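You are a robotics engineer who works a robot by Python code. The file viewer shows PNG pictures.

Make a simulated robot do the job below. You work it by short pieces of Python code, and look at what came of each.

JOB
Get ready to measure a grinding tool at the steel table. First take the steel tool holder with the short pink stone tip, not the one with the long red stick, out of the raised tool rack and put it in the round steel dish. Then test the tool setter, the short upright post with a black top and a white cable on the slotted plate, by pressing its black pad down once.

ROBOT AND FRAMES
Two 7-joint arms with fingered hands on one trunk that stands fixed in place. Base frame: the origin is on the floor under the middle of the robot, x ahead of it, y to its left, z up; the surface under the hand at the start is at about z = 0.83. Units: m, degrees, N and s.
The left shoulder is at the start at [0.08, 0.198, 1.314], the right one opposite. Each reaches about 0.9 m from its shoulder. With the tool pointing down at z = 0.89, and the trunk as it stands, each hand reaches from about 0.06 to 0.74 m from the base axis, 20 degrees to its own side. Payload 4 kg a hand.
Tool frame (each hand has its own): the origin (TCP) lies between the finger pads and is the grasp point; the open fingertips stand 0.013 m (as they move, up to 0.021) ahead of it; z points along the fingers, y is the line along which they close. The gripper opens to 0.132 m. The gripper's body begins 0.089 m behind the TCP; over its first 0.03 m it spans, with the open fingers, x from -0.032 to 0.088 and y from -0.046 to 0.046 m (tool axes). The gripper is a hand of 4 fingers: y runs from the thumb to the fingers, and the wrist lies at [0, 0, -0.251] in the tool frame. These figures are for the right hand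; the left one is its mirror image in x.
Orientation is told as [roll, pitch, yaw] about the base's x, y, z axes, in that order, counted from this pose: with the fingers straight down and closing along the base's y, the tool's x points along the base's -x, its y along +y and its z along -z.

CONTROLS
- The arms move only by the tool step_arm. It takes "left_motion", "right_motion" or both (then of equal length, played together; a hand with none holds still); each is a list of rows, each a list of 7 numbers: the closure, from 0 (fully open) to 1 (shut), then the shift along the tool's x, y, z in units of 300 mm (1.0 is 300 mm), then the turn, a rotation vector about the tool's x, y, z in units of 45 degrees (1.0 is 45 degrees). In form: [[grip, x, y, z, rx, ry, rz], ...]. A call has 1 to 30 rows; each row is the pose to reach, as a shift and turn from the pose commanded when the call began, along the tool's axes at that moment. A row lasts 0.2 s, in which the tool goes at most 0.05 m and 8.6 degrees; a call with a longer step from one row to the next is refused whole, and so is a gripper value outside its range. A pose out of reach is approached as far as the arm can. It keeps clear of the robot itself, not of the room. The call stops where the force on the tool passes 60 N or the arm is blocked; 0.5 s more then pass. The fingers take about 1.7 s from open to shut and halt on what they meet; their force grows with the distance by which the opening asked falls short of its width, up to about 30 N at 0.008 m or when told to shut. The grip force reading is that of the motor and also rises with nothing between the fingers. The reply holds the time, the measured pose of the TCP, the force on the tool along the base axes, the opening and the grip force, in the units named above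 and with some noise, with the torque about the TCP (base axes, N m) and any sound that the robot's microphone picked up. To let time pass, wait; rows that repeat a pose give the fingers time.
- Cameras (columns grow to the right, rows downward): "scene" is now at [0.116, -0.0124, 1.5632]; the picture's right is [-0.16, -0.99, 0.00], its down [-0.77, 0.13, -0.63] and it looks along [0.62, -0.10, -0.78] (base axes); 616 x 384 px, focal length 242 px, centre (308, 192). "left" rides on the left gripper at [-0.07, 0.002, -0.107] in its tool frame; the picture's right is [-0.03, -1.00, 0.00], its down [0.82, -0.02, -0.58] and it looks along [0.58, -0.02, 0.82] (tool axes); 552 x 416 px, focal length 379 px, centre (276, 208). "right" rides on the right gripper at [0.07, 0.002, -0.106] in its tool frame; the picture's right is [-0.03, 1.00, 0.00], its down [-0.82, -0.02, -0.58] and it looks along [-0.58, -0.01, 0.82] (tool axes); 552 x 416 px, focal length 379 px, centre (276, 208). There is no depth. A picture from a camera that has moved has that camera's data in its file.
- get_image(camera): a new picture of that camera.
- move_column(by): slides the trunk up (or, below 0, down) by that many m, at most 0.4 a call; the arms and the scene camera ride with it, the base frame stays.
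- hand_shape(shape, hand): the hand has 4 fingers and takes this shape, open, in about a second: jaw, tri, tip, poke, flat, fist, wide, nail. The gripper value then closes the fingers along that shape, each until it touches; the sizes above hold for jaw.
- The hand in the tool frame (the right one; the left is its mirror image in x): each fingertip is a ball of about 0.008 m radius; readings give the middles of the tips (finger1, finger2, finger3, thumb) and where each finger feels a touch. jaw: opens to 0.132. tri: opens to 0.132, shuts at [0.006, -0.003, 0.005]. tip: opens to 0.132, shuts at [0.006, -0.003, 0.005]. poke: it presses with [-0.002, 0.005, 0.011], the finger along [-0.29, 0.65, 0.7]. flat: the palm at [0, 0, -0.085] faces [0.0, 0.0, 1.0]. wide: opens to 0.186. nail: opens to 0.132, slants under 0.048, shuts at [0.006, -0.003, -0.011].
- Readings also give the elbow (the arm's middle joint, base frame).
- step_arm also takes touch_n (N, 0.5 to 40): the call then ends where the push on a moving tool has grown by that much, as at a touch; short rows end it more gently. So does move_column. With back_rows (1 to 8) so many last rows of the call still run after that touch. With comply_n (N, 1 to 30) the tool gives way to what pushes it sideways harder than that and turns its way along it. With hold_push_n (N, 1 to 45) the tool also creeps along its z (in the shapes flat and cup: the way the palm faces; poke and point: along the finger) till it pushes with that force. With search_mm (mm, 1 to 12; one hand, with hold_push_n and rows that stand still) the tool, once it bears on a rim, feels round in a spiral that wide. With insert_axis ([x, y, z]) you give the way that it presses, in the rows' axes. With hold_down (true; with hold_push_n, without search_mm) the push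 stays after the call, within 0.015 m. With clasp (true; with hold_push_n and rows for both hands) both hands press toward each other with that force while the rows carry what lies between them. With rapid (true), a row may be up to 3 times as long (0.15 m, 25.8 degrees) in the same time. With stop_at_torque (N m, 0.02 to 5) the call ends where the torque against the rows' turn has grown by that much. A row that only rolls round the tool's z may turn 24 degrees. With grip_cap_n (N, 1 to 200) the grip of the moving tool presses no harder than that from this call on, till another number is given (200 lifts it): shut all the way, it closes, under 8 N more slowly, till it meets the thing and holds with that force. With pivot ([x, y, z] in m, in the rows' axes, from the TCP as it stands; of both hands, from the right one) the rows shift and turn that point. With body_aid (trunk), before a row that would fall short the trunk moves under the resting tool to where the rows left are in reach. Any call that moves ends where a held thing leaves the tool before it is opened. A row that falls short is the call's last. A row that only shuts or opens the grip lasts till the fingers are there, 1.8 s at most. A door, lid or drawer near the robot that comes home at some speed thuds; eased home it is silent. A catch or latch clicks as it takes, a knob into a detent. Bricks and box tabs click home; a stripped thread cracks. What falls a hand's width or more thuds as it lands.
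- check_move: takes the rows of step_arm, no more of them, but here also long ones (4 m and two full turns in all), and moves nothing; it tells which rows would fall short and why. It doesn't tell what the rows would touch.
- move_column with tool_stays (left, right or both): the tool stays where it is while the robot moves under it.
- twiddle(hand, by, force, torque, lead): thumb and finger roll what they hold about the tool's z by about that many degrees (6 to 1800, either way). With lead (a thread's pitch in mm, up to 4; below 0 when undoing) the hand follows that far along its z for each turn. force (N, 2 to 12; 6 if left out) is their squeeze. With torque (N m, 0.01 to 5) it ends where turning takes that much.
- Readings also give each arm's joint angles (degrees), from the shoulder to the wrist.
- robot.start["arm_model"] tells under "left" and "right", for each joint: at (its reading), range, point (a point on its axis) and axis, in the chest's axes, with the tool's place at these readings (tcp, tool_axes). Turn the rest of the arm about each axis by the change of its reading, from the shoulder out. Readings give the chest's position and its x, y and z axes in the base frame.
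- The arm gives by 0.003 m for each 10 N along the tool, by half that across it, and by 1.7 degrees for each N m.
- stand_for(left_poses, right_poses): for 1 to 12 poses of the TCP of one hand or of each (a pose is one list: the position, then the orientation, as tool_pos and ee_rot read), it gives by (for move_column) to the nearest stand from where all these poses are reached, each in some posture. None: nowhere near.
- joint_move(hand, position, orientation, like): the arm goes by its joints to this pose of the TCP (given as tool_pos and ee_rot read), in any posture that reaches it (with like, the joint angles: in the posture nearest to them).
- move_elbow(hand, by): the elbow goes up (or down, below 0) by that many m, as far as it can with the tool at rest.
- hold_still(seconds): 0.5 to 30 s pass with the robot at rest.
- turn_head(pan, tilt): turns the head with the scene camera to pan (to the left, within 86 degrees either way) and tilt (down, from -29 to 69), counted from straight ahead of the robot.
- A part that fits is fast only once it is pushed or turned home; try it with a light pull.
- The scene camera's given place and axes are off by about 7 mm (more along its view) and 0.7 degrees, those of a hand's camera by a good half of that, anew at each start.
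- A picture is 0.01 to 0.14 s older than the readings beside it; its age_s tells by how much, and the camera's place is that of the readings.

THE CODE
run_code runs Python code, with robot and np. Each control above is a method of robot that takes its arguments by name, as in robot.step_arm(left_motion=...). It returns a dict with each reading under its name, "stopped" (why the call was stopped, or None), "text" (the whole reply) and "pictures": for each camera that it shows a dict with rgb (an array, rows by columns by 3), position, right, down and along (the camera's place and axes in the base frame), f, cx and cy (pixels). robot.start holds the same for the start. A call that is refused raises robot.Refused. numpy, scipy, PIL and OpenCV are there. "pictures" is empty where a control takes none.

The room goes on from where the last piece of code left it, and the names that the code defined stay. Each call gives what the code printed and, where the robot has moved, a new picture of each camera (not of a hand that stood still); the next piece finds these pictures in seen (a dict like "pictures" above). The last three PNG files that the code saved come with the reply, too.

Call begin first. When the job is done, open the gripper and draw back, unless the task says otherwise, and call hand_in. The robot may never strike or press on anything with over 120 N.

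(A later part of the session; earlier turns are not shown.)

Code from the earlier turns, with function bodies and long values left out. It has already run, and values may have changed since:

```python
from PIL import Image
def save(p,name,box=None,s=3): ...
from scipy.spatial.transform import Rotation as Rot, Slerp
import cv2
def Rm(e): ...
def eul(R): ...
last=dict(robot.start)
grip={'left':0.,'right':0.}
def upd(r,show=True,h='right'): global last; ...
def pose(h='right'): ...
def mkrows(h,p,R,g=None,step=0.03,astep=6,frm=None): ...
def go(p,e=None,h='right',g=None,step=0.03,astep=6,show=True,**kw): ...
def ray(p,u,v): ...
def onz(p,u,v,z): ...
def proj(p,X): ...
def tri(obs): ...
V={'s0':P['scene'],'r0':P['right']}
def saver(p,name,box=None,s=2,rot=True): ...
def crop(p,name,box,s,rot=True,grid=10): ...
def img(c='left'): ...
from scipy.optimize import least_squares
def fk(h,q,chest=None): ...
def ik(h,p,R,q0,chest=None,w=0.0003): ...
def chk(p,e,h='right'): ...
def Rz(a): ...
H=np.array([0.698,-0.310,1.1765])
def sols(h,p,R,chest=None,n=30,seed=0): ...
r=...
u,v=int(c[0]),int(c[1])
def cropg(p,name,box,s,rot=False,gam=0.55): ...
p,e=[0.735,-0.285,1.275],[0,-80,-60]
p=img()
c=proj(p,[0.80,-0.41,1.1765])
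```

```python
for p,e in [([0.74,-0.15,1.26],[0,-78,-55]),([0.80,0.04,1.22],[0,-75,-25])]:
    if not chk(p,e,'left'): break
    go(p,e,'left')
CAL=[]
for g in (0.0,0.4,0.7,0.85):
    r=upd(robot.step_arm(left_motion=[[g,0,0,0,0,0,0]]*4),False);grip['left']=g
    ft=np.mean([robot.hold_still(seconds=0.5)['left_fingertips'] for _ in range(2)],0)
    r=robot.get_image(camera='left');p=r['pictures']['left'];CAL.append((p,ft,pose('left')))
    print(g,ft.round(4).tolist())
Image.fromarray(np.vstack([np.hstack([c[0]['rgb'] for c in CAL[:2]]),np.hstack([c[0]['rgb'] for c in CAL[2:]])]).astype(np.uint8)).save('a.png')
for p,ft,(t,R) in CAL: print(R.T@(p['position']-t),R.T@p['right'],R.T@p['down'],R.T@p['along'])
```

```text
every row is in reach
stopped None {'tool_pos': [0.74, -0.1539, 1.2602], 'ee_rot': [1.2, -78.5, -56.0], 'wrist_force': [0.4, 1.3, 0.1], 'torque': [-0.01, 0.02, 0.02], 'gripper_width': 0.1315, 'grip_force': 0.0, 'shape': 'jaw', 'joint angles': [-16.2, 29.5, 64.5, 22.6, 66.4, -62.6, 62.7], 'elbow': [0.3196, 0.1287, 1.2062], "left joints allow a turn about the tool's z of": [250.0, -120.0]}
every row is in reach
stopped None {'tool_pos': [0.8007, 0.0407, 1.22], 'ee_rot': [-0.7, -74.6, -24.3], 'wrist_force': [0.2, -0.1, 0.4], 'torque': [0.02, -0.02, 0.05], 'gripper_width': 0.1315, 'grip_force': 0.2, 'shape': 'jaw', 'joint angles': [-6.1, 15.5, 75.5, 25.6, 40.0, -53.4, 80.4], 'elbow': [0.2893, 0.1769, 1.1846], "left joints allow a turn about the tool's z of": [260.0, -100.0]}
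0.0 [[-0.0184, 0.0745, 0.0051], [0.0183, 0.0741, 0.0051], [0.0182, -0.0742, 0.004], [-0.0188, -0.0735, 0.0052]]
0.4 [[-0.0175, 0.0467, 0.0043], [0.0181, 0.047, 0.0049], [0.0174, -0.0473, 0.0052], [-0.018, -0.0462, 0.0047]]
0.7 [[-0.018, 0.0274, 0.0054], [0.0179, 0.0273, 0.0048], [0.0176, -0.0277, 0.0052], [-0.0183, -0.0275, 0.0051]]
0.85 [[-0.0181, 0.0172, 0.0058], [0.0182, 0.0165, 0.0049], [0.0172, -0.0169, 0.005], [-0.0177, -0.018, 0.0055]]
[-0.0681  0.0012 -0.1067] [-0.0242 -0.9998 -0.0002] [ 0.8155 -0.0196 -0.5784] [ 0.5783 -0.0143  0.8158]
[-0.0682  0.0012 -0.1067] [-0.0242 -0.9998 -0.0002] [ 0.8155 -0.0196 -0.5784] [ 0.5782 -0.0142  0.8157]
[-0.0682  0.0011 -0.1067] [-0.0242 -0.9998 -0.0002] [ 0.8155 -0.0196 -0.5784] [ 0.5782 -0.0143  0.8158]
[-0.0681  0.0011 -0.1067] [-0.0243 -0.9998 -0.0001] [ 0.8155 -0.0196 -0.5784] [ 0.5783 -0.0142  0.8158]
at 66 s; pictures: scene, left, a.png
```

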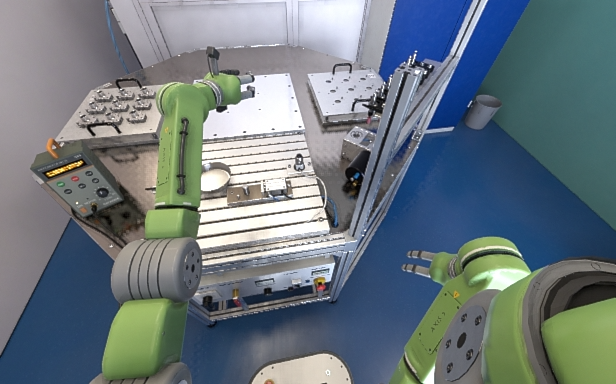

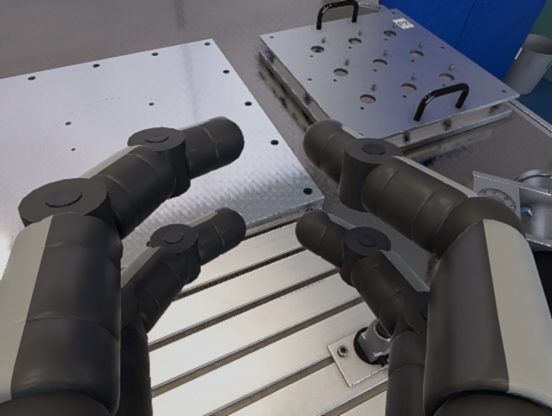

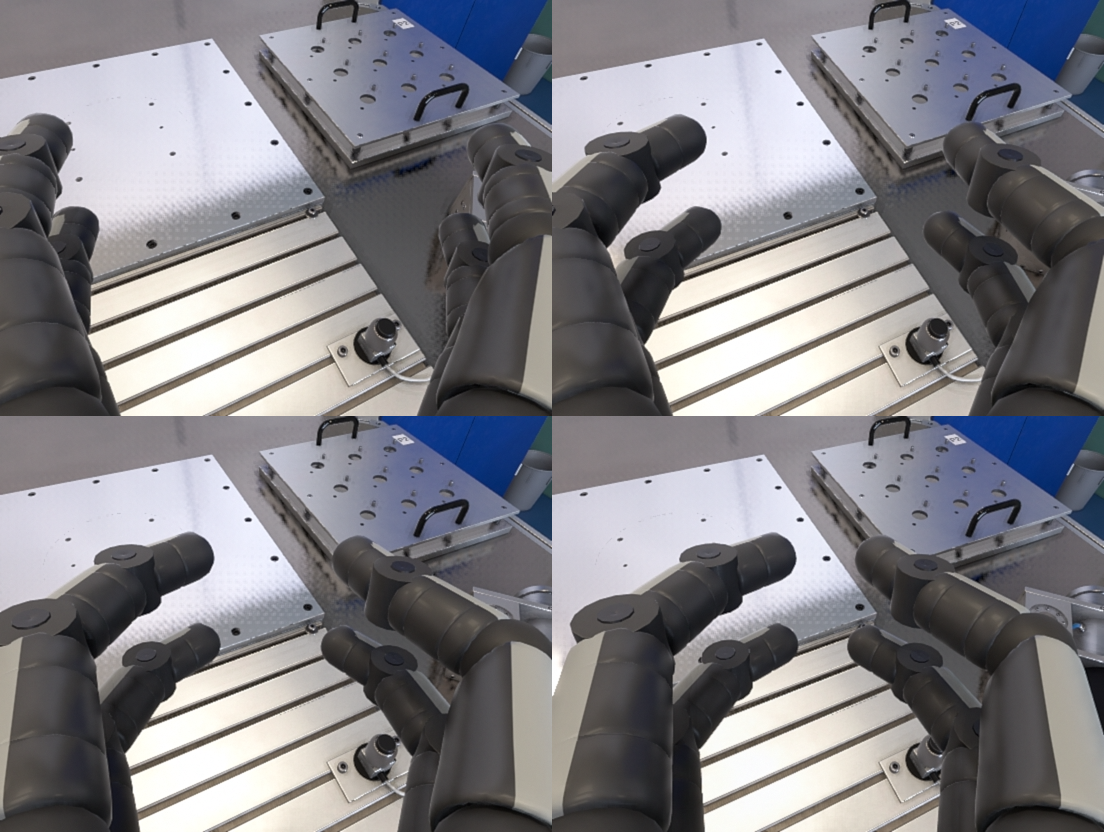

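```python
cp=np.array([-0.0682,0.0012,-0.1067]);CR=np.array([[-0.0242,-0.9998,-0.0002],[0.8155,-0.0196,-0.5784],[0.5782,-0.0142,0.8158]])
def tcam(dx=np.zeros(6)):
    Rr=CR@Rot.from_rotvec(dx[3:]).as_matrix().T
    return dict(position=cp+dx[:3],right=Rr[0],down=Rr[1],along=Rr[2],f=379.4,cx=276,cy=208)
def outline(c,X,r):
    d=np.array(X)-c['position'];L=np.linalg.norm(d);d/=L
    a=np.cross(d,[0,1,0.1]);a/=np.linalg.norm(a);b=np.cross(d,a);s=r/L
    return np.array([proj(c,c['position']+d*np.sqrt(1-s*s)+s*(a*np.cos(t)+b*np.sin(t))) for t in np.linspace(0,2*np.pi,40)])
Y=[0.074,0.047,0.0274,0.0172]
def over(dx,name):
    c=tcam(dx);rows=[]
    for (p,ft,_),y in zip(CAL,Y):
        im=cv2.resize((255*(np.asarray(p['rgb'])/255.)**0.6).astype(np.uint8),None,fx=4,fy=4,interpolation=cv2.INTER_CUBIC);t=[]
        for sx,sy in((-1,1),(-1,-1),(1,1),(1,-1)):
            X=[0.018*sx,y*sy,0.005];o=outline(c,X,0.008)
            for u,v in o: cv2.circle(im,(int((u+.5)*4),int((v+.5)*4)),1,(255,0,0),-1)
            u,v=proj(c,X);u=int(u*4);v=int(v*4)
            t.append(im[v-140:v+140,u-140:u+140])
        rows.append(np.hstack(t))
    Image.fromarray(np.vstack(rows)).save(name)
over(np.zeros(6),'a.png')
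```

```text
at 66 s; pictures: a.png
```

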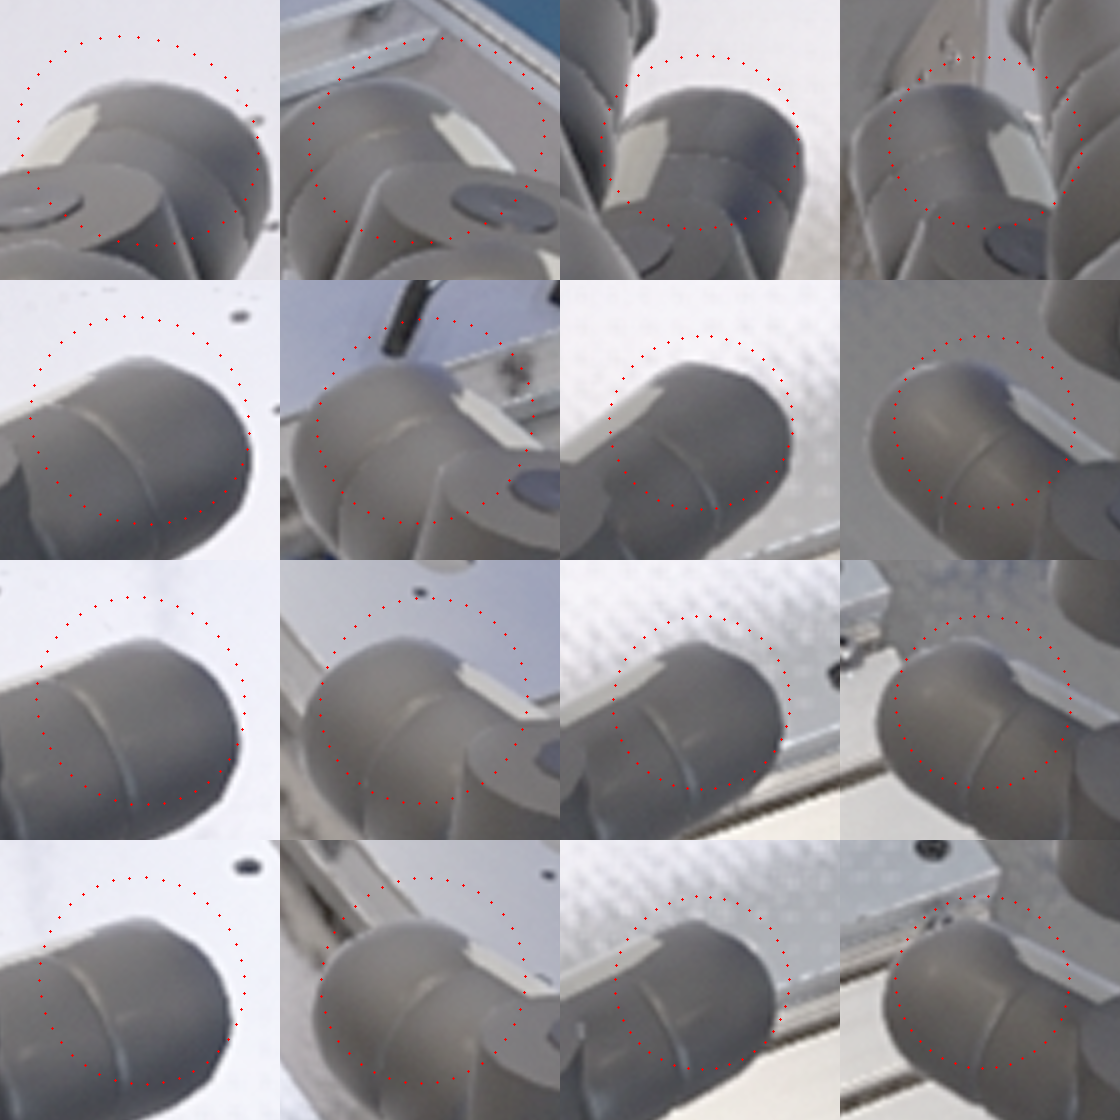

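```python
def dirv(e): return Rm(e)[:,2]
def shot(key):
    robot.hold_still(seconds=0.5)
    r=robot.get_image(camera='left');p=r['pictures']['left']
    # tool pose implied by the picture's camera data
    Cw=np.array([p['right'],p['down'],p['along']]);R=Cw.T@CR;U,_,Vt=np.linalg.svd(R);R=U@Vt
    V[key]=p;return p
def toolpose(p):
    Cw=np.array([p['right'],p['down'],p['along']]);R=Cw.T@CR;U,_,Vt=np.linalg.svd(R);R=U@Vt
    return p['position']-R@cp,R
RG=Rm([0,-90,-75])
grip['left']=0.3
for p,e in [([0.70,-0.12,1.2],[0,-85,-65]),(H-0.09*RG[:,2],RG)]:
    if not chk(p,e,'left'): break
    go(p,e,'left')
shot('g0')
for a in (60,120,180):
    R=RG@Rz(a)
    if not chk(H-0.09*RG[:,2],R,'left'): break
    go(H-0.09*RG[:,2],R,'left',astep=8);shot('g%d'%a)
ks=[k for k in ('g0','g60','g120','g180') if k in V]
im=[V[k]['rgb'] for k in ks]
while len(im)<4: im.append(im[0]*0)
Image.fromarray(np.vstack([np.hstack(im[:2]),np.hstack(im[2:])]).astype(np.uint8)).save('a.png')
```

```text
every row is in reach
stopped None {'tool_pos': [0.6983, -0.1207, 1.1982], 'ee_rot': [2.6, -85.1, -67.6], 'wrist_force': [0.1, -0.3, -0.1], 'torque': [-0.01, -0.03, 0.01], 'gripper_width': 0.092, 'grip_force': 0.1, 'shape': 'jaw', 'joint angles': [-10.0, 16.9, 62.2, 31.4, 90.5, -70.1, 46.2], 'elbow': [0.2971, 0.1576, 1.1491], "left joints allow a turn about the tool's z of": [230.0, -140.0]}
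every row is in reach
stopped None {'tool_pos': [0.6725, -0.2232, 1.1778], 'ee_rot': [-53.3, -89.7, -21.7], 'wrist_force': [0.5, 0.1, 0.2], 'torque': [0.03, 0.0, 0.0], 'gripper_width': 0.092, 'grip_force': 0.0, 'shape': 'jaw', 'joint angles': [-18.6, 27.3, 47.8, 27.4, 100.1, -67.3, 33.5], 'elbow': [0.3172, 0.1194, 1.1503], "left joints allow a turn about the tool's z of": [210.0, -150.0]}
every row is in reach
stopped None {'tool_pos': [0.6774, -0.2227, 1.175], 'ee_rot': [90.1, -29.6, -165.0], 'wrist_force': [0.0, 0.1, 0.2], 'torque': [0.01, 0.02, -0.01], 'gripper_width': 0.092, 'grip_force': 0.0, 'shape': 'jaw', 'joint angles': [-18.4, 31.3, 34.7, 39.9, 98.5, -68.0, -23.1], 'elbow': [0.3209, 0.1189, 1.1267], "left joints allow a turn about the tool's z of": [150.0, -210.0]}
every row is in reach
stopped None {'tool_pos': [0.6744, -0.224, 1.1785], 'ee_rot': [89.9, 30.2, -165.0], 'wrist_force': [0.4, 0.7, 0.5], 'torque': [0.02, -0.03, 0.02], 'gripper_width': 0.092, 'grip_force': 0.1, 'shape': 'jaw', 'joint angles': [-18.7, 33.9, 25.5, 50.2, 96.3, -68.7, -78.2], 'elbow': [0.3233, 0.1147, 1.1106], "left joints allow a turn about the tool's z of": [90.0, -270.0]}
every row is in reach
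stopped None {'tool_pos': [0.6745, -0.2227, 1.176], 'ee_rot': [46.3, 89.7, 151.2], 'wrist_force': [0.0, 0.2, 0.3], 'torque': [0.01, 0.0, 0.0], 'gripper_width': 0.092, 'grip_force': 0.1, 'shape': 'jaw', 'joint angles': [-18.4, 37.4, 16.8, 56.6, 95.9, -69.7, -136.1], 'elbow': [0.3265, 0.1138, 1.1044], "left joints allow a turn about the tool's z of": [30.0, -330.0]}
at 77 s; pictures: scene, left, a.png
```

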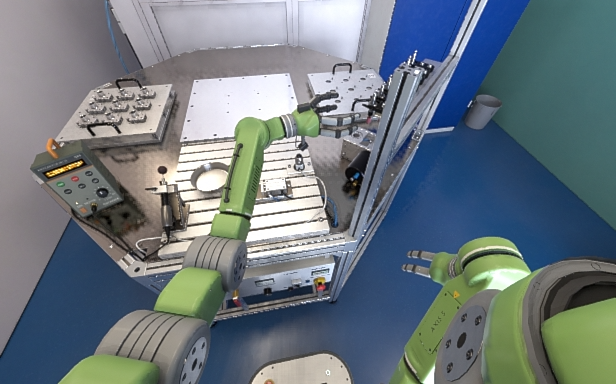

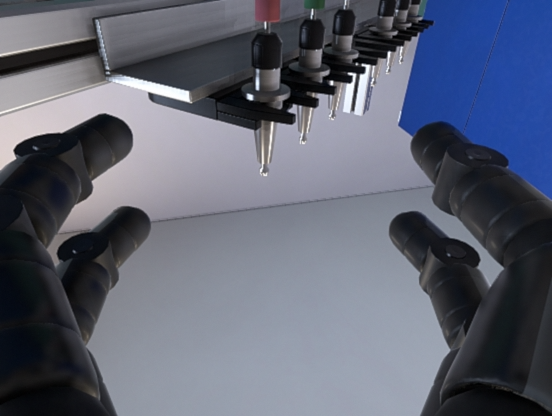

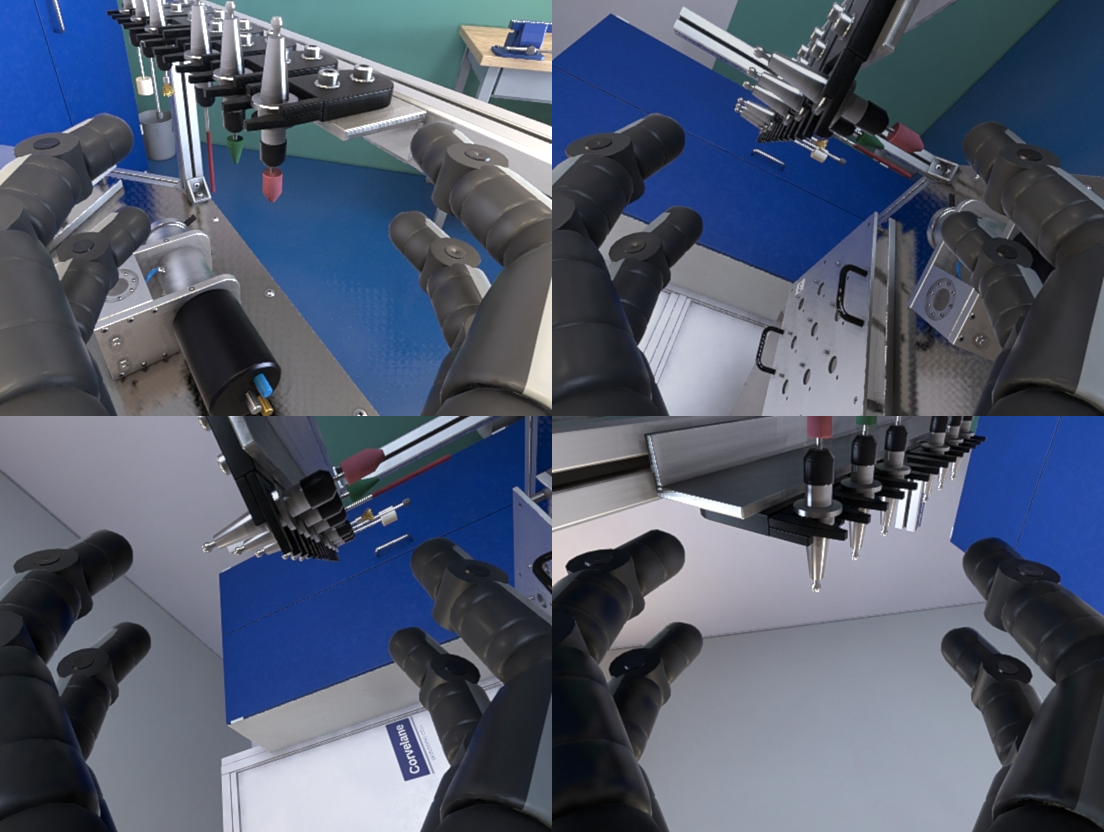

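```python
def multi(items,name,s,cols=2):
    ims=[]
    for k,box in items:
        cropg(V[k],'t.png',box,s,False,0.7);ims.append(np.array(Image.open('t.png').convert('RGB')))
    Image.fromarray(np.hstack(ims)).save(name)
multi([('g0',(225,10,325,210)),('g180',(215,0,315,200))],'a.png',6)
cropg(V['g60'],'b.png',(190,30,390,170),6,False,0.7)
cropg(V['g120'],'c.png',(195,20,395,160),6,False,0.7)
```

```text
at 77 s; pictures: a.png, b.png, c.png
```

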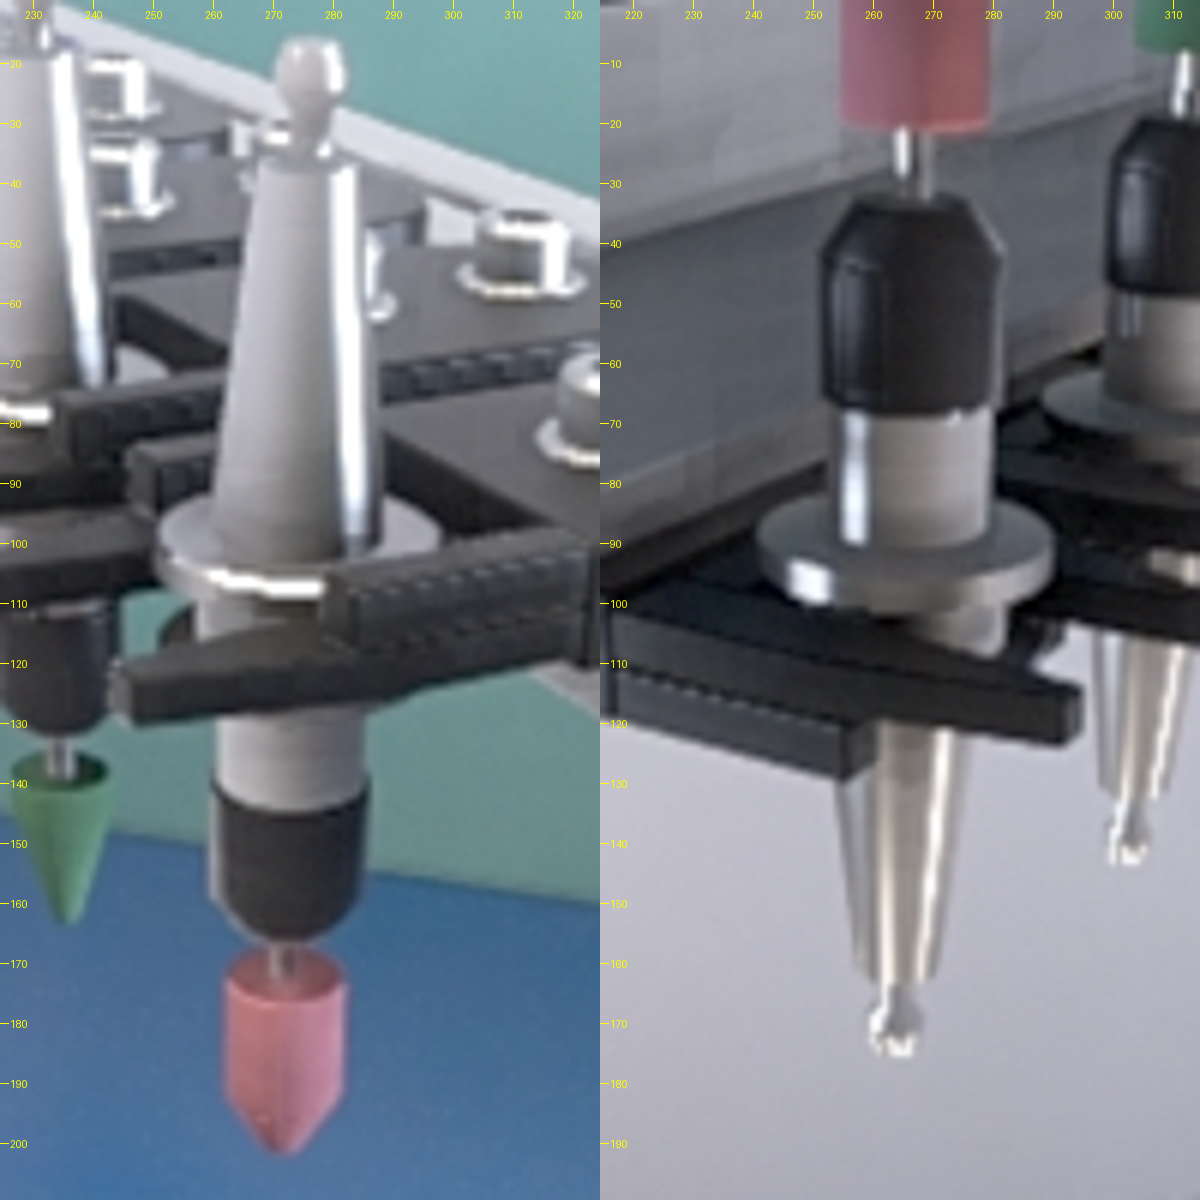

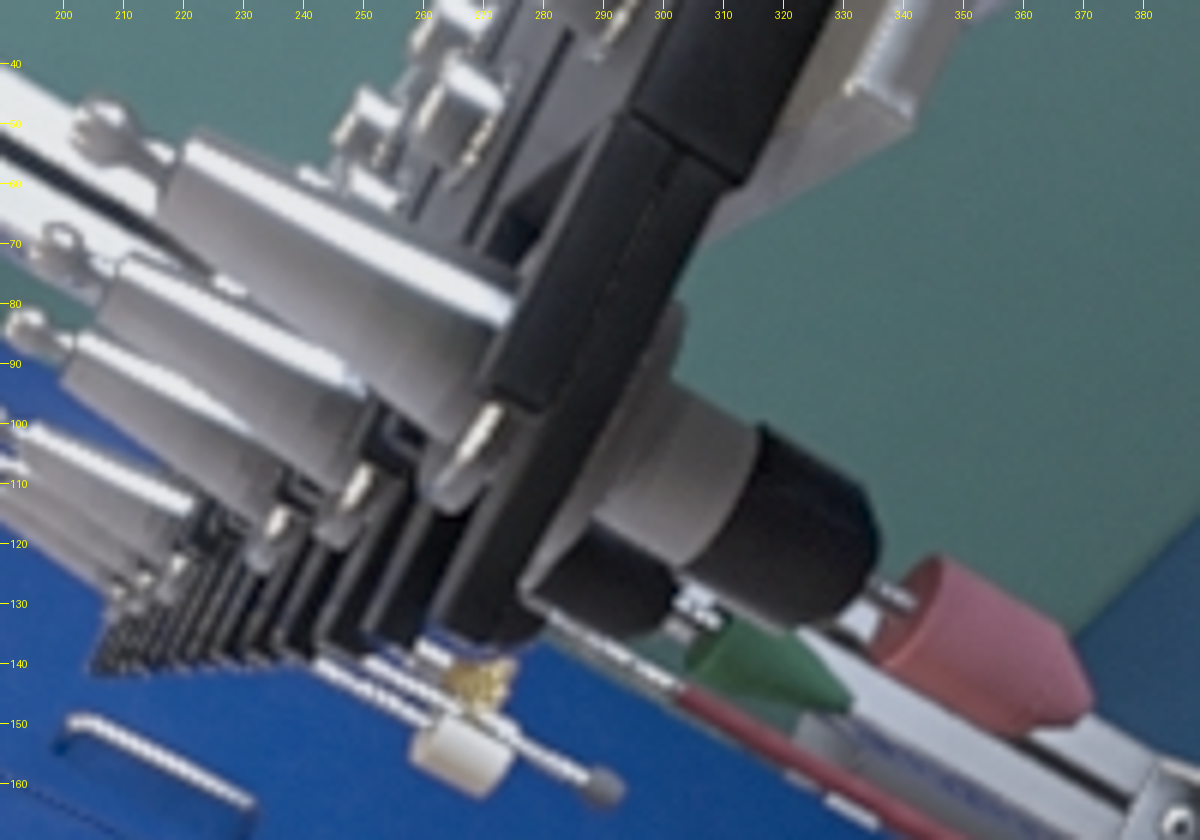

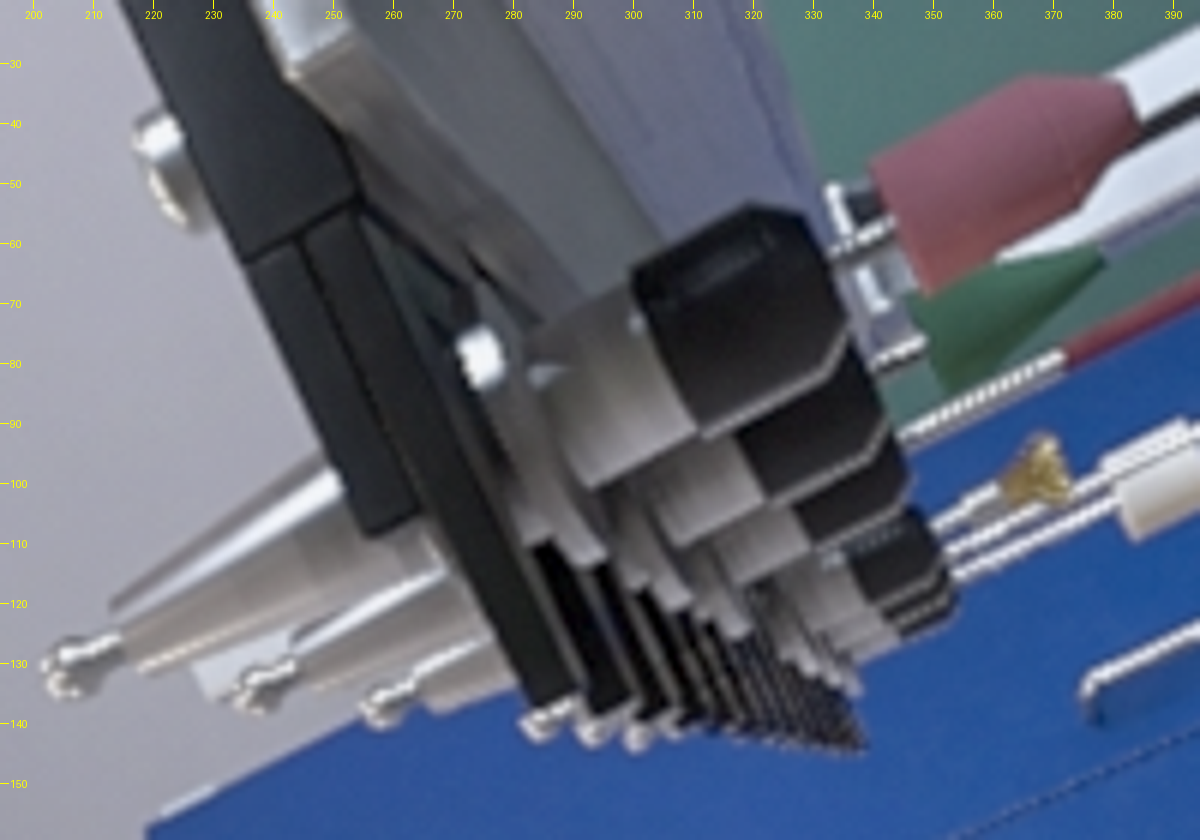

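```python
OBS={'pk':{'g0':(276.2,21.8),'g60':(207.0,51.3),'g120':(206.5,130.7),'g180':(263.7,170.8),'l2':(331,113.5),'l3':(379.5,273)},
'pt':{'g0':(272,200.3),'g60':(370,143),'g120':(383,36.5)},
'gt':{'g0':(235.5,163),'g60':(331,146.5),'g120':(378.5,62)},
'gk':{'g60':(199.5,71.5),'g120':(238.5,133.5),'g180':(302.7,139.8),'l3':(337.3,195.5)},
'rk':{'g60':(194.5,85),'g120':(258.5,137.5),'l3':(307,140)},
'bolt1':{'l2':(373.8,135.2),'l3':(427.3,288.3),'g0':(328,69.5)}}
def fix(p,dx):
    t,R=toolpose(p);c=tcam(dx)
    return dict(p,position=t+R@c['position'],right=R@c['right'],down=R@c['down'],along=R@c['along'])
names=list(OBS)
X0=np.array([tri([(V[k],*uv) for k,uv in OBS[n].items()])[0] for n in names])
c0=tcam()
def res(x):
    dx=x[:6];X=x[6:].reshape(-1,3);o=[]
    for n,Xi in zip(names,X):
        for k,uv in OBS[n].items(): o+=list(proj(fix(V[k],dx),Xi)-uv)
    c=tcam(dx)
    for sx,mean,half in((-1,-3,5.8),(1,-3.3,5.0)):
        a=[proj(c,[0.018*sx,s*0.068,0.005])-proj(c0,[0.018*sx,s*0.068,0.005]) for s in(1,-1)]
        o+=[((a[0][0]+a[1][0])/2-mean)/1.0,((a[0][0]-a[1][0])/2-half*0.92)/1.0]
    return np.r_[o,dx[:3]/0.004,dx[3:]/np.radians(0.4)]
s=least_squares(res,np.r_[np.zeros(6),X0.ravel()],x_scale=0.001)
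DX=s.x[:6];print(DX[:3]*1000,np.degrees(DX[3:]));print(dict(zip(names,s.x[6:].reshape(-1,3))));print(s.fun.round(1))
over(DX,'a.png')
```

```text
[-2.3883  1.4472 -2.7978] [ 0.7133 -0.1022 -0.7499]
{'pk': array([ 0.6961, -0.3139,  1.217 ]), 'pt': array([ 0.6948, -0.3161,  1.1124]), 'gt': array([ 0.7334, -0.3538,  1.1126]), 'gk': array([ 0.7341, -0.3527,  1.2166]), 'rk': array([ 0.7728, -0.3916,  1.2162]), 'bolt1': array([ 0.6714, -0.3386,  1.1906])}
[ 0.5 -0.3  0.2 -0.4  0.7  1.1  1.2 -0.7 -0.1 -0.5  1.   0.6  0.5 -1.2
 -0.3  2.9 -1.  -1.4 -0.4 -0.1  0.4  0.4 -0.5 -0.3  0.2 -0.4 -0.7  1.5
  0.7 -1.4  0.8  0.2 -0.  -0.2  0.3  0.2  0.1  0.  -0.6 -1.3  0.4  0.7
  0.   0.4 -1.2  1.1 -1.2  0.  -0.6  0.4 -0.7  1.8 -0.3 -1.9]
at 77 s; pictures: a.png
```

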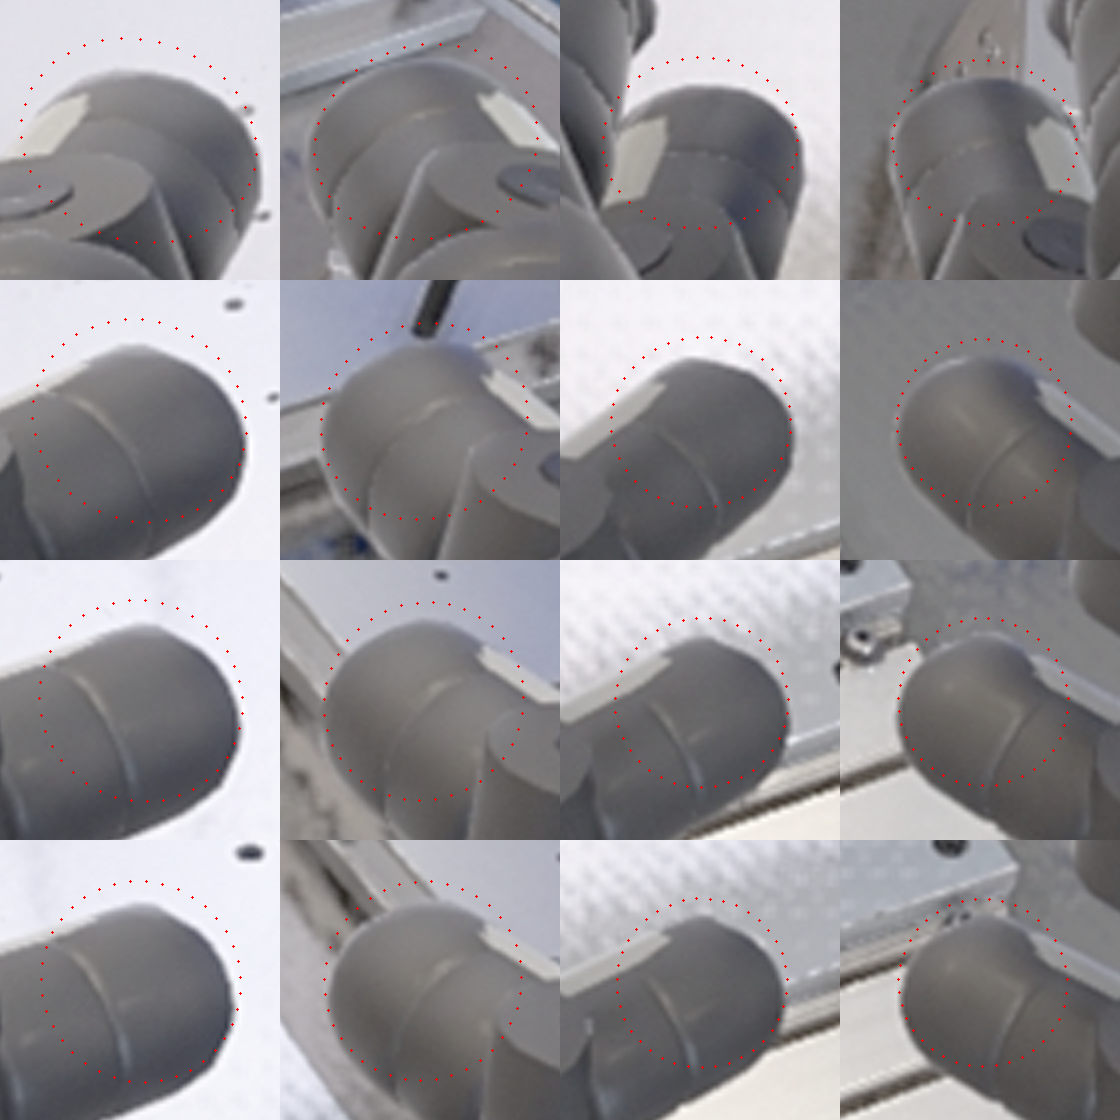

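```python
F={k:fix(V[k],DX) for k in ('g0','g60','g120','g180','l1','l2','l3')}
A=np.array([0.6956,-0.3148,0]);U=np.array([np.cos(np.radians(44.6)),np.sin(np.radians(44.6)),0]);W=np.array([U[1],-U[0],0])
def uw(X): return np.round([(X-A)@U,(X-A)@W,X[2]],4)
for n,o in {'rail front top':{'g60':(269.5,94),'g120':(256,109.5),'g180':(255.7,129.5)},
 'junction top':{'g60':(294,48),'g120':(235.5,63),'g180':(216,119),'l2':(361,172)},
 'junction bot':{'g0':(323,120),'g60':(313,60.5),'g120':(254,52),'l2':(359,182.5)},
 'tine tip bot':{'g0':(246,130),'g180':(292,115.5),'l2':(295.5,193)},
 'angle corner':{'g0':(348,138),'g180':(190,103),'l2':(373,202.5),'g60':(341,50)}}.items():
    X,e=tri([(F[k],*uv) for k,uv in o.items()]);print(n,uw(X),e)
def zax(k,u,v):
    o,d=ray(F[k],u,v);t=((A-o)[:2]@d[:2])/(d[:2]@d[:2]);return round((o+d*t)[2],4)
print('taper top',zax('g60',219,58.5),zax('g120',215,126),'upper flange',zax('g0',274.5,99.5),'lower flange bottom',zax('g180',265.5,90.5),'nut top',zax('g120',305.5,78.5),zax('g60',310,113),'nut cyl end',zax('g120',327.5,67),'nut end',zax('g120',331.5,63),'stone',zax('g120',344.5,57.5))
d=np.linalg.norm(F['g180']['position']-[*A[:2],1.155]);dep=([*A[:2],1.155]-F['g180']['position'])@F['g180']['along']
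print('nut dia',29.5*dep/379.4,'body',27*dep/379.4*1.02,'flange',50*dep/379.4*1.04)
```

```text
rail front top [ 0.0072 -0.0206  1.1821] [array([ 1.9, -1.2]), array([-0.4,  0.7]), array([1.4, 0.4])]
junction top [-0.0172 -0.0211  1.1818] [array([ 1.3, -0.8]), array([-0.3,  0.8]), array([ 1.7, -0.1]), array([0.8, 0.2])]
junction bot [-0.0175 -0.021   1.1713] [array([-0.5,  0.6]), array([ 0.6, -1.7]), array([-0.2,  0.6]), array([-0.5, -0. ])]
tine tip bot [ 0.0251 -0.0167  1.1717] [array([1.6, 0.5]), array([1.4, 0.3]), array([-0.1, -0.3])]
angle corner [-0.0209 -0.038   1.1678] [array([-1.5, -0.2]), array([-0.7, -2.7]), array([0.9, 2. ]), array([-3.7, -1.9])]
taper top 1.2103 1.2114 upper flange 1.1784 lower flange bottom 1.1686 nut top 1.155 1.1543 nut cyl end 1.1425 nut end 1.1399 stone 1.1329
nut dia 0.015232519267078188 body 0.014220460359841808 flange 0.02685054243688359
at 77 s; pictures: none, as the robot has not moved
```

```python
cropg(CAL[3][0],'a.png',(0,100,280,330),4,False,0.6)
cropg(CAL[2][0],'b.png',(290,100,552,330),4,False,0.6)
```

```text
at 77 s; pictures: a.png, b.png
```

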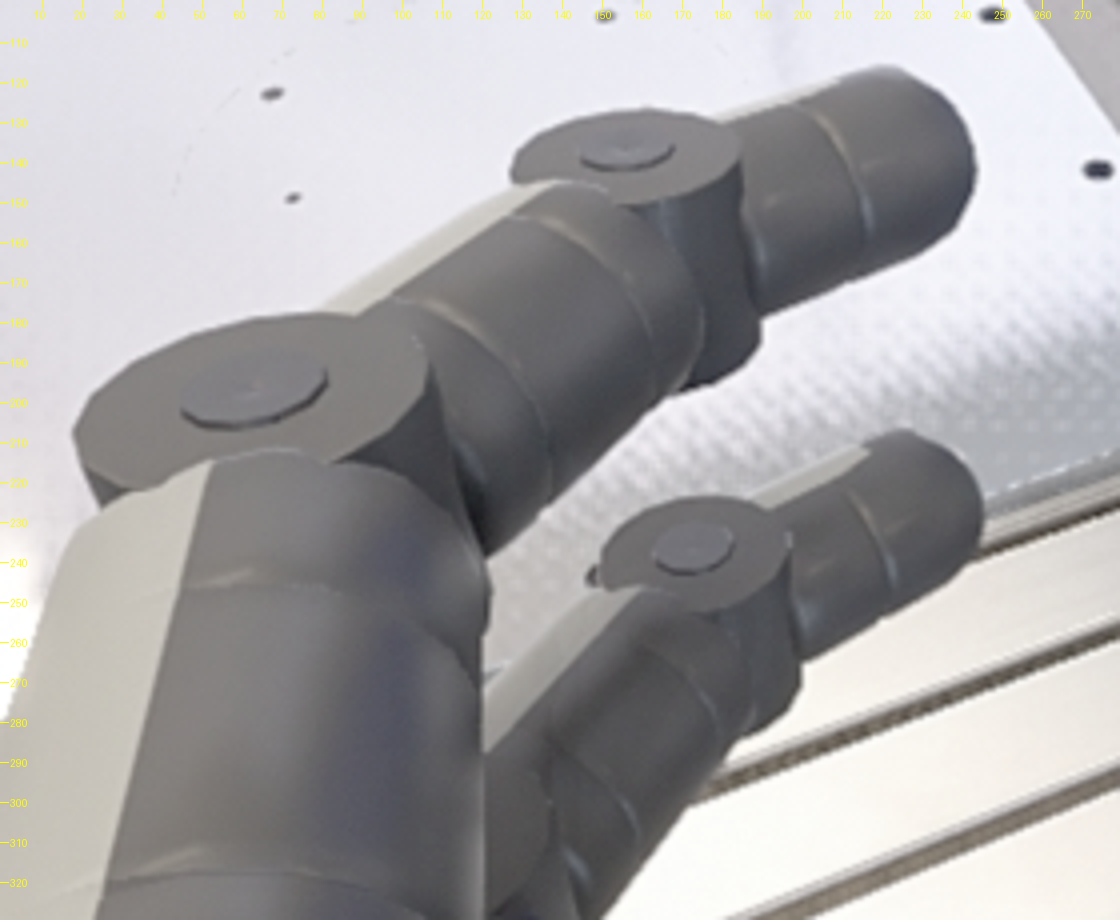

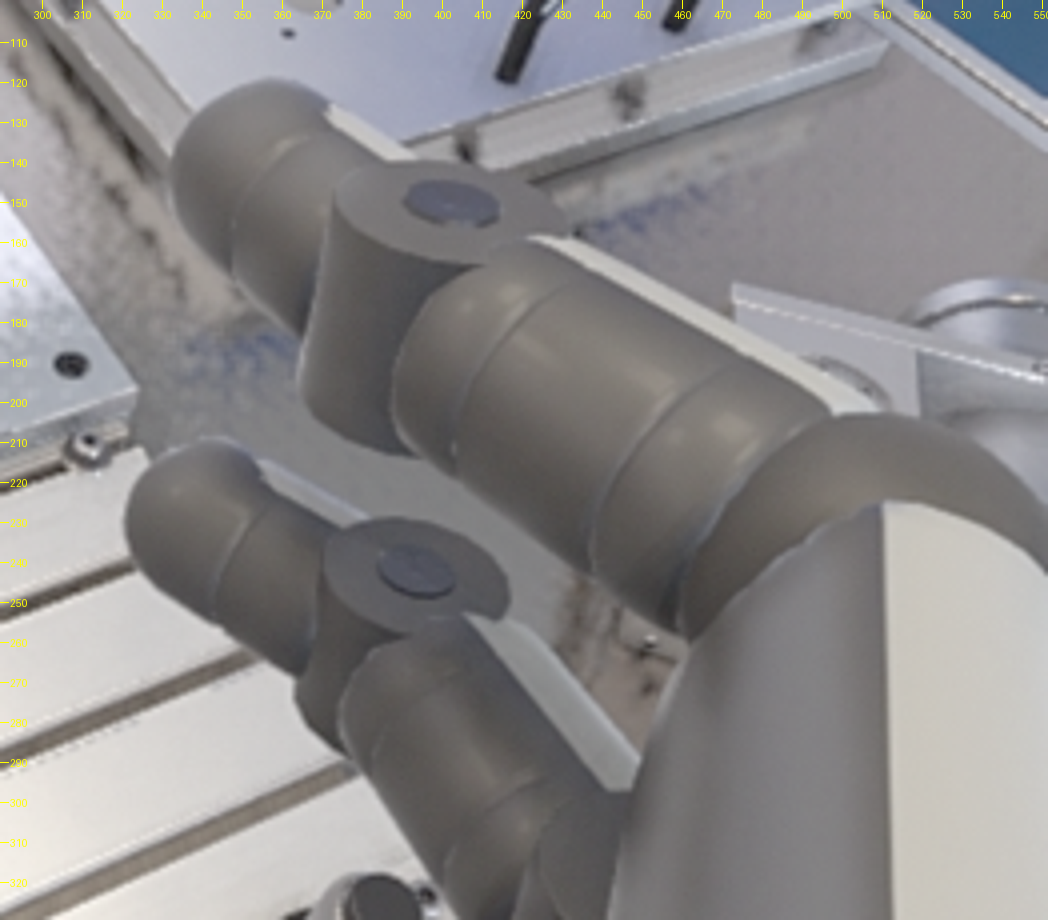

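```python
c=tcam(DX);c2=dict(c,position=c['position']-[0.036,0,0])
print('g.85 +y knuckle',tri([(c,156,137),(c2,172.3,236.3)]))
print('g.7 -y knuckle',tri([(c,402.5,150),(c2,393.3,242)]))
def onx(u,v,x):
    o,d=ray(c,u,v);return o+d*(x-o[0])/d[0]
print('mid joint',onx(63,196,-0.029),onx(17,208,-0.029),onx(106,192,-0.029),'distal disc',onx(127,141,-0.027),onx(184,137,-0.027))
for yaw in (-75,-80,-85):
  for ch in (1.3065,1.25,1.2):
    R=Rm([0,-90,yaw]);q=np.array([-25,58,4,35,99,-58,25.])
    o=[]
    for du in (0,0.05):
        P_=A+[0,0,1.175]-0.005*R[:,2]+du*U
        w=P_-0.251*R[:,2];o.append(round(np.linalg.norm(w-[0.078,0.197,ch]),3))
    print(yaw,ch,o)
```

```text
g.85 +y knuckle (array([-0.0243,  0.0332, -0.0108]), [array([ 0.4, -0.1]), array([-0.3,  0. ])])
g.7 -y knuckle (array([-0.02  , -0.0415, -0.0059]), [array([8.2, 0.4]), array([-6.9, -0.8])])
mid joint [-0.029   0.0412 -0.0482] [-0.029   0.0476 -0.0525] [-0.029   0.0337 -0.0465] distal disc [-0.027   0.0382 -0.0194] [-0.027   0.0243 -0.0161]
-75 1.3065 [np.float64(0.625), np.float64(0.644)]
-75 1.25 [np.float64(0.616), np.float64(0.635)]
-75 1.2 [np.float64(0.612), np.float64(0.631)]
-80 1.3065 [np.float64(0.643), np.float64(0.662)]
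-80 1.25 [np.float64(0.634), np.float64(0.653)]
-80 1.2 [np.float64(0.63), np.float64(0.649)]
-85 1.3065 [np.float64(0.662), np.float64(0.682)]
-85 1.25 [np.float64(0.653), np.float64(0.673)]
-85 1.2 [np.float64(0.649), np.float64(0.669)]
at 77 s; pictures: none, as the robot has not moved
```

```python
def settle(h='left',t=0.5,show=False):
    return upd(robot.hold_still(seconds=t),show,h)
def fine(p,R,h='left',n=3,tol=0.0005,**kw):
    for i in range(n):
        settle(h);t,Rr=pose(h)
        e=np.linalg.norm(t-p);a=np.degrees(Rot.from_matrix(Rr.T@R).magnitude())
        if e<tol and a<0.3: break
        r=go(p,R,h,show=False,**kw)
        if r['stopped']: print('stopped',r['stopped']);break
    r=settle(h);t,Rr=pose(h);print('err mm',((t-p)*1000).round(1),'deg',Rot.from_matrix(Rr@R.T).as_rotvec(degrees=True).round(2),'F',r[h+'_wrist_force'],r[h+'_gripper_width'])
RG=Rm([0,-90,-73])@Rz(180)
G=A+[0,0,1.175]-0.0045*RG[:,2]
upd(robot.move_column(by=-0.05,tool_stays='left'),h='left')
go(G-0.04*RG[:,2],RG,'left',g=0.78)
fine(G-0.04*RG[:,2],RG)
p=shot('h1');F['h1']=fix(p,DX)
def ov(k,name,box,s=5):
    p=fix(V[k],DX);im=(255*(np.asarray(p['rgb'])/255.)**0.6).astype(np.uint8)[box[1]:box[3],box[0]:box[2]]
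    im=cv2.resize(im,None,fx=s,fy=s,interpolation=cv2.INTER_CUBIC)
    def dot(X,col):
        u,v=proj(p,X);cv2.circle(im,(int((u+.5-box[0])*s),int((v+.5-box[1])*s)),2,col,-1)
    for z,r in ((1.217,0.003),(1.1686,0.013),(1.1547,0.0076),(1.1329,0.0065)):
        for t in np.linspace(0,6.28,24): dot(A+[r*np.cos(t),r*np.sin(t),z],(255,255,0))
    Image.fromarray(im).save(name)
ov('h1','a.png',(160,0,400,260),4)
```

```text
stopped None {'tool_pos': [0.6746, -0.2224, 1.1775], 'ee_rot': [57.2, 89.4, 161.9], 'wrist_force': [1.3, 0.0, -0.3], 'torque': [0.01, -0.01, 0.03], 'gripper_width': 0.092, 'grip_force': 0.1, 'shape': 'jaw', 'joint angles': [-18.4, 38.8, 20.3, 57.6, 93.2, -71.6, -128.6], 'elbow': [0.3358, 0.1131, 1.0744]}
stopped None {'tool_pos': [0.6816, -0.2691, 1.1756], 'ee_rot': [-147.4, 89.6, -40.5], 'wrist_force': [-0.2, 0.3, 0.0], 'torque': [-0.01, -0.02, -0.01], 'gripper_width': 0.0476, 'grip_force': 0.1, 'shape': 'jaw', 'joint angles': [-23.3, 43.1, 17.0, 53.4, 88.8, -62.7, -134.0], 'elbow': [0.3368, 0.0879, 1.0874], "left joints allow a turn about the tool's z of": [40.0, -320.0]}
err mm [ 0.8 -0.2  0.2] deg [-0.12 -0.16 -0.1 ] F [0.5, -0.2, 0.5] 0.0291
at 85 s; pictures: scene, right, left, a.png
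```

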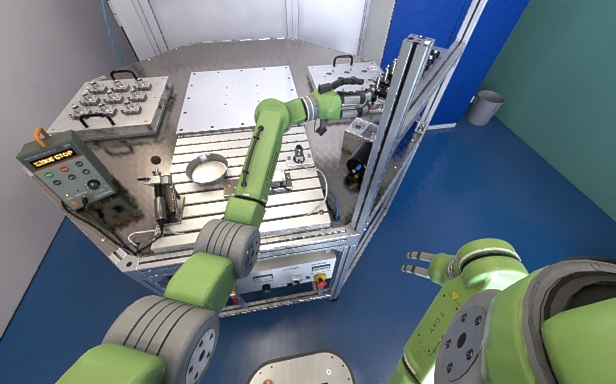

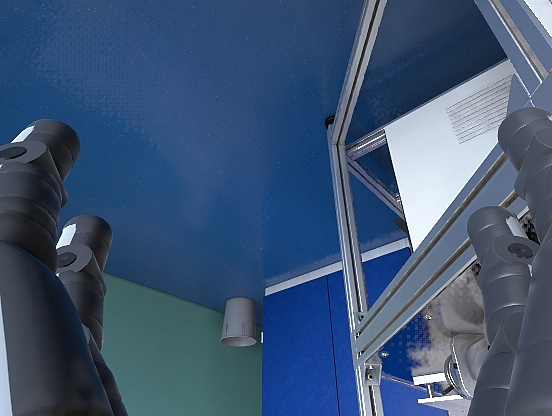

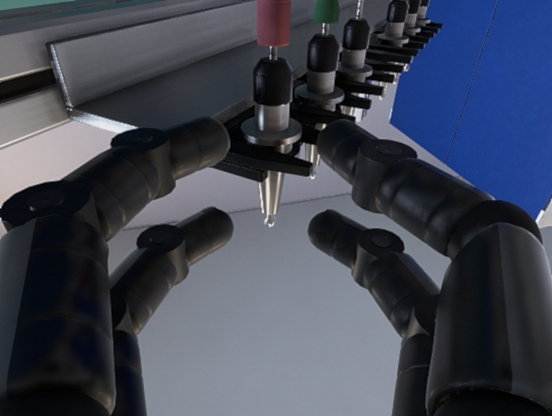

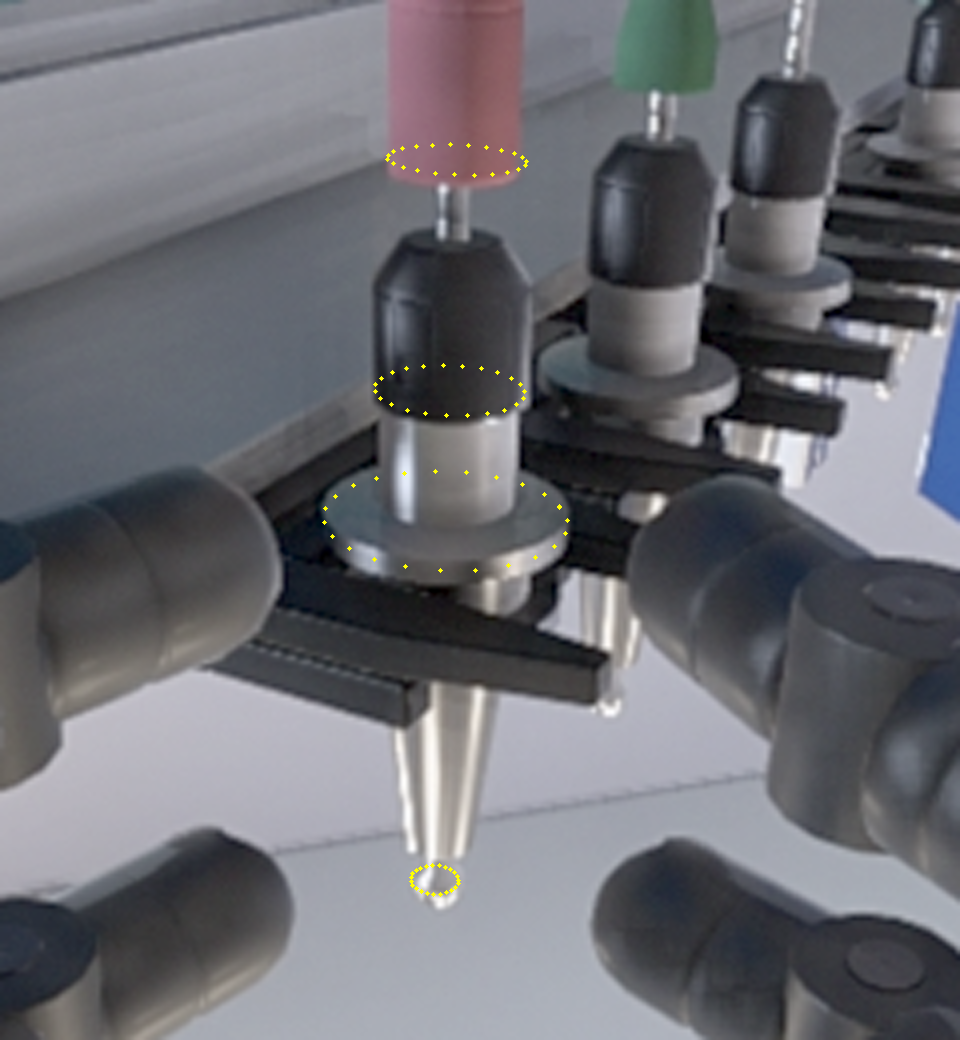

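```python
r=go(G-0.018*RG[:,2],RG,'left',step=0.004,touch_n=3)
if not r['stopped']:
    fine(G-0.018*RG[:,2],RG,n=1,touch_n=3)
    r=go(G,RG,'left',step=0.003,touch_n=3)
if not r['stopped']: fine(G,RG,n=2,touch_n=3)
print(last['text'][:700])
shot('h2');ov('h2','a.png',(130,20,420,310),4)
```

```text
stopped None {'tool_pos': [0.6873, -0.2943, 1.1759], 'ee_rot': [-136.3, 90.0, -28.9], 'wrist_force': [-0.9, -0.3, 0.4], 'torque': [-0.01, -0.02, 0.01], 'gripper_width': 0.0291, 'grip_force': 0.1, 'shape': 'jaw', 'joint angles': [-25.2, 47.5, 14.4, 49.1, 87.8, -59.4, -136.8], 'elbow': [0.3448, 0.076, 1.0998], "left joints allow a turn about the tool's z of": [30.0, -330.0]}
err mm [ 0.9  0.4 -1. ] deg [-0.  -0.  -0.2] F [-0.2, -0.6, 0.6] 0.0291
stopped stopped in row 7 (left hand): the force on the tool changed by as much as was asked; the commanded pose now lies on the row's line, as far along as the tool got {'tool_pos': [0.6947, -0.3079, 1.1751], 'ee_rot': [-73.9, 89.8, 33.1], 'wrist_force': [-0.4, -0.6, -1.7], 'torque': [-0.04, -0.06, 0.05], 'gripper_width': 0.0292, 'grip_force': 0.1, 'shape': 'jaw', 'touch': [[-0.0113, 0.0387, -0.0126], None, None, None], 'joint angles': [-26.0, 52.2, 11.3, 44.8, 89.4, -58.0, -140.5], 'elbow': [0.3489, 0.0692, 1.1194], "left joints allow a turn about the tool's z of": [30.0, -330.0]}
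time_s: 89.8
left_tool_pos: [0.6947, -0.3079, 1.1751]
left_ee_rot: [-73.9, 89.8, 33.1]
left_wrist_force: [-0.4, -0.6, -1.7]
left_torque: [-0.04, -0.06, 0.05]
left_gripper_width: 0.0292
left_grip_force: 0.1
left_shape: jaw
left_fingertips: [[-0.0187, 0.0224, 0.0049], [0.0185, 0.0217, 0.0057], [0.0178, -0.0215, 0.0047], [-0.0173, -0.0221, 0.0061]]
left_touch: [[-0.0113, 0.0387, -0.0126], -, -, -]
left_joint angles: [-26.0, 52.2, 11.3, 44.8, 89.4, -58.0, -140.5]
left_elbow: [0.3489, 0.0692, 1.1194]
right_tool_pos: [0.2684, -0.3817, 0.9089]
right_ee_rot: [-0.4, -19.9, -39.7]
right_wrist_force: [0.3, -0.1, 0.1]
right_torque: [0.04, -0.02, 0.0]
right_gripper_width: 0.1318
right_grip_force: 0.1
rig
at 90 s; pictures: scene, left, a.png
```

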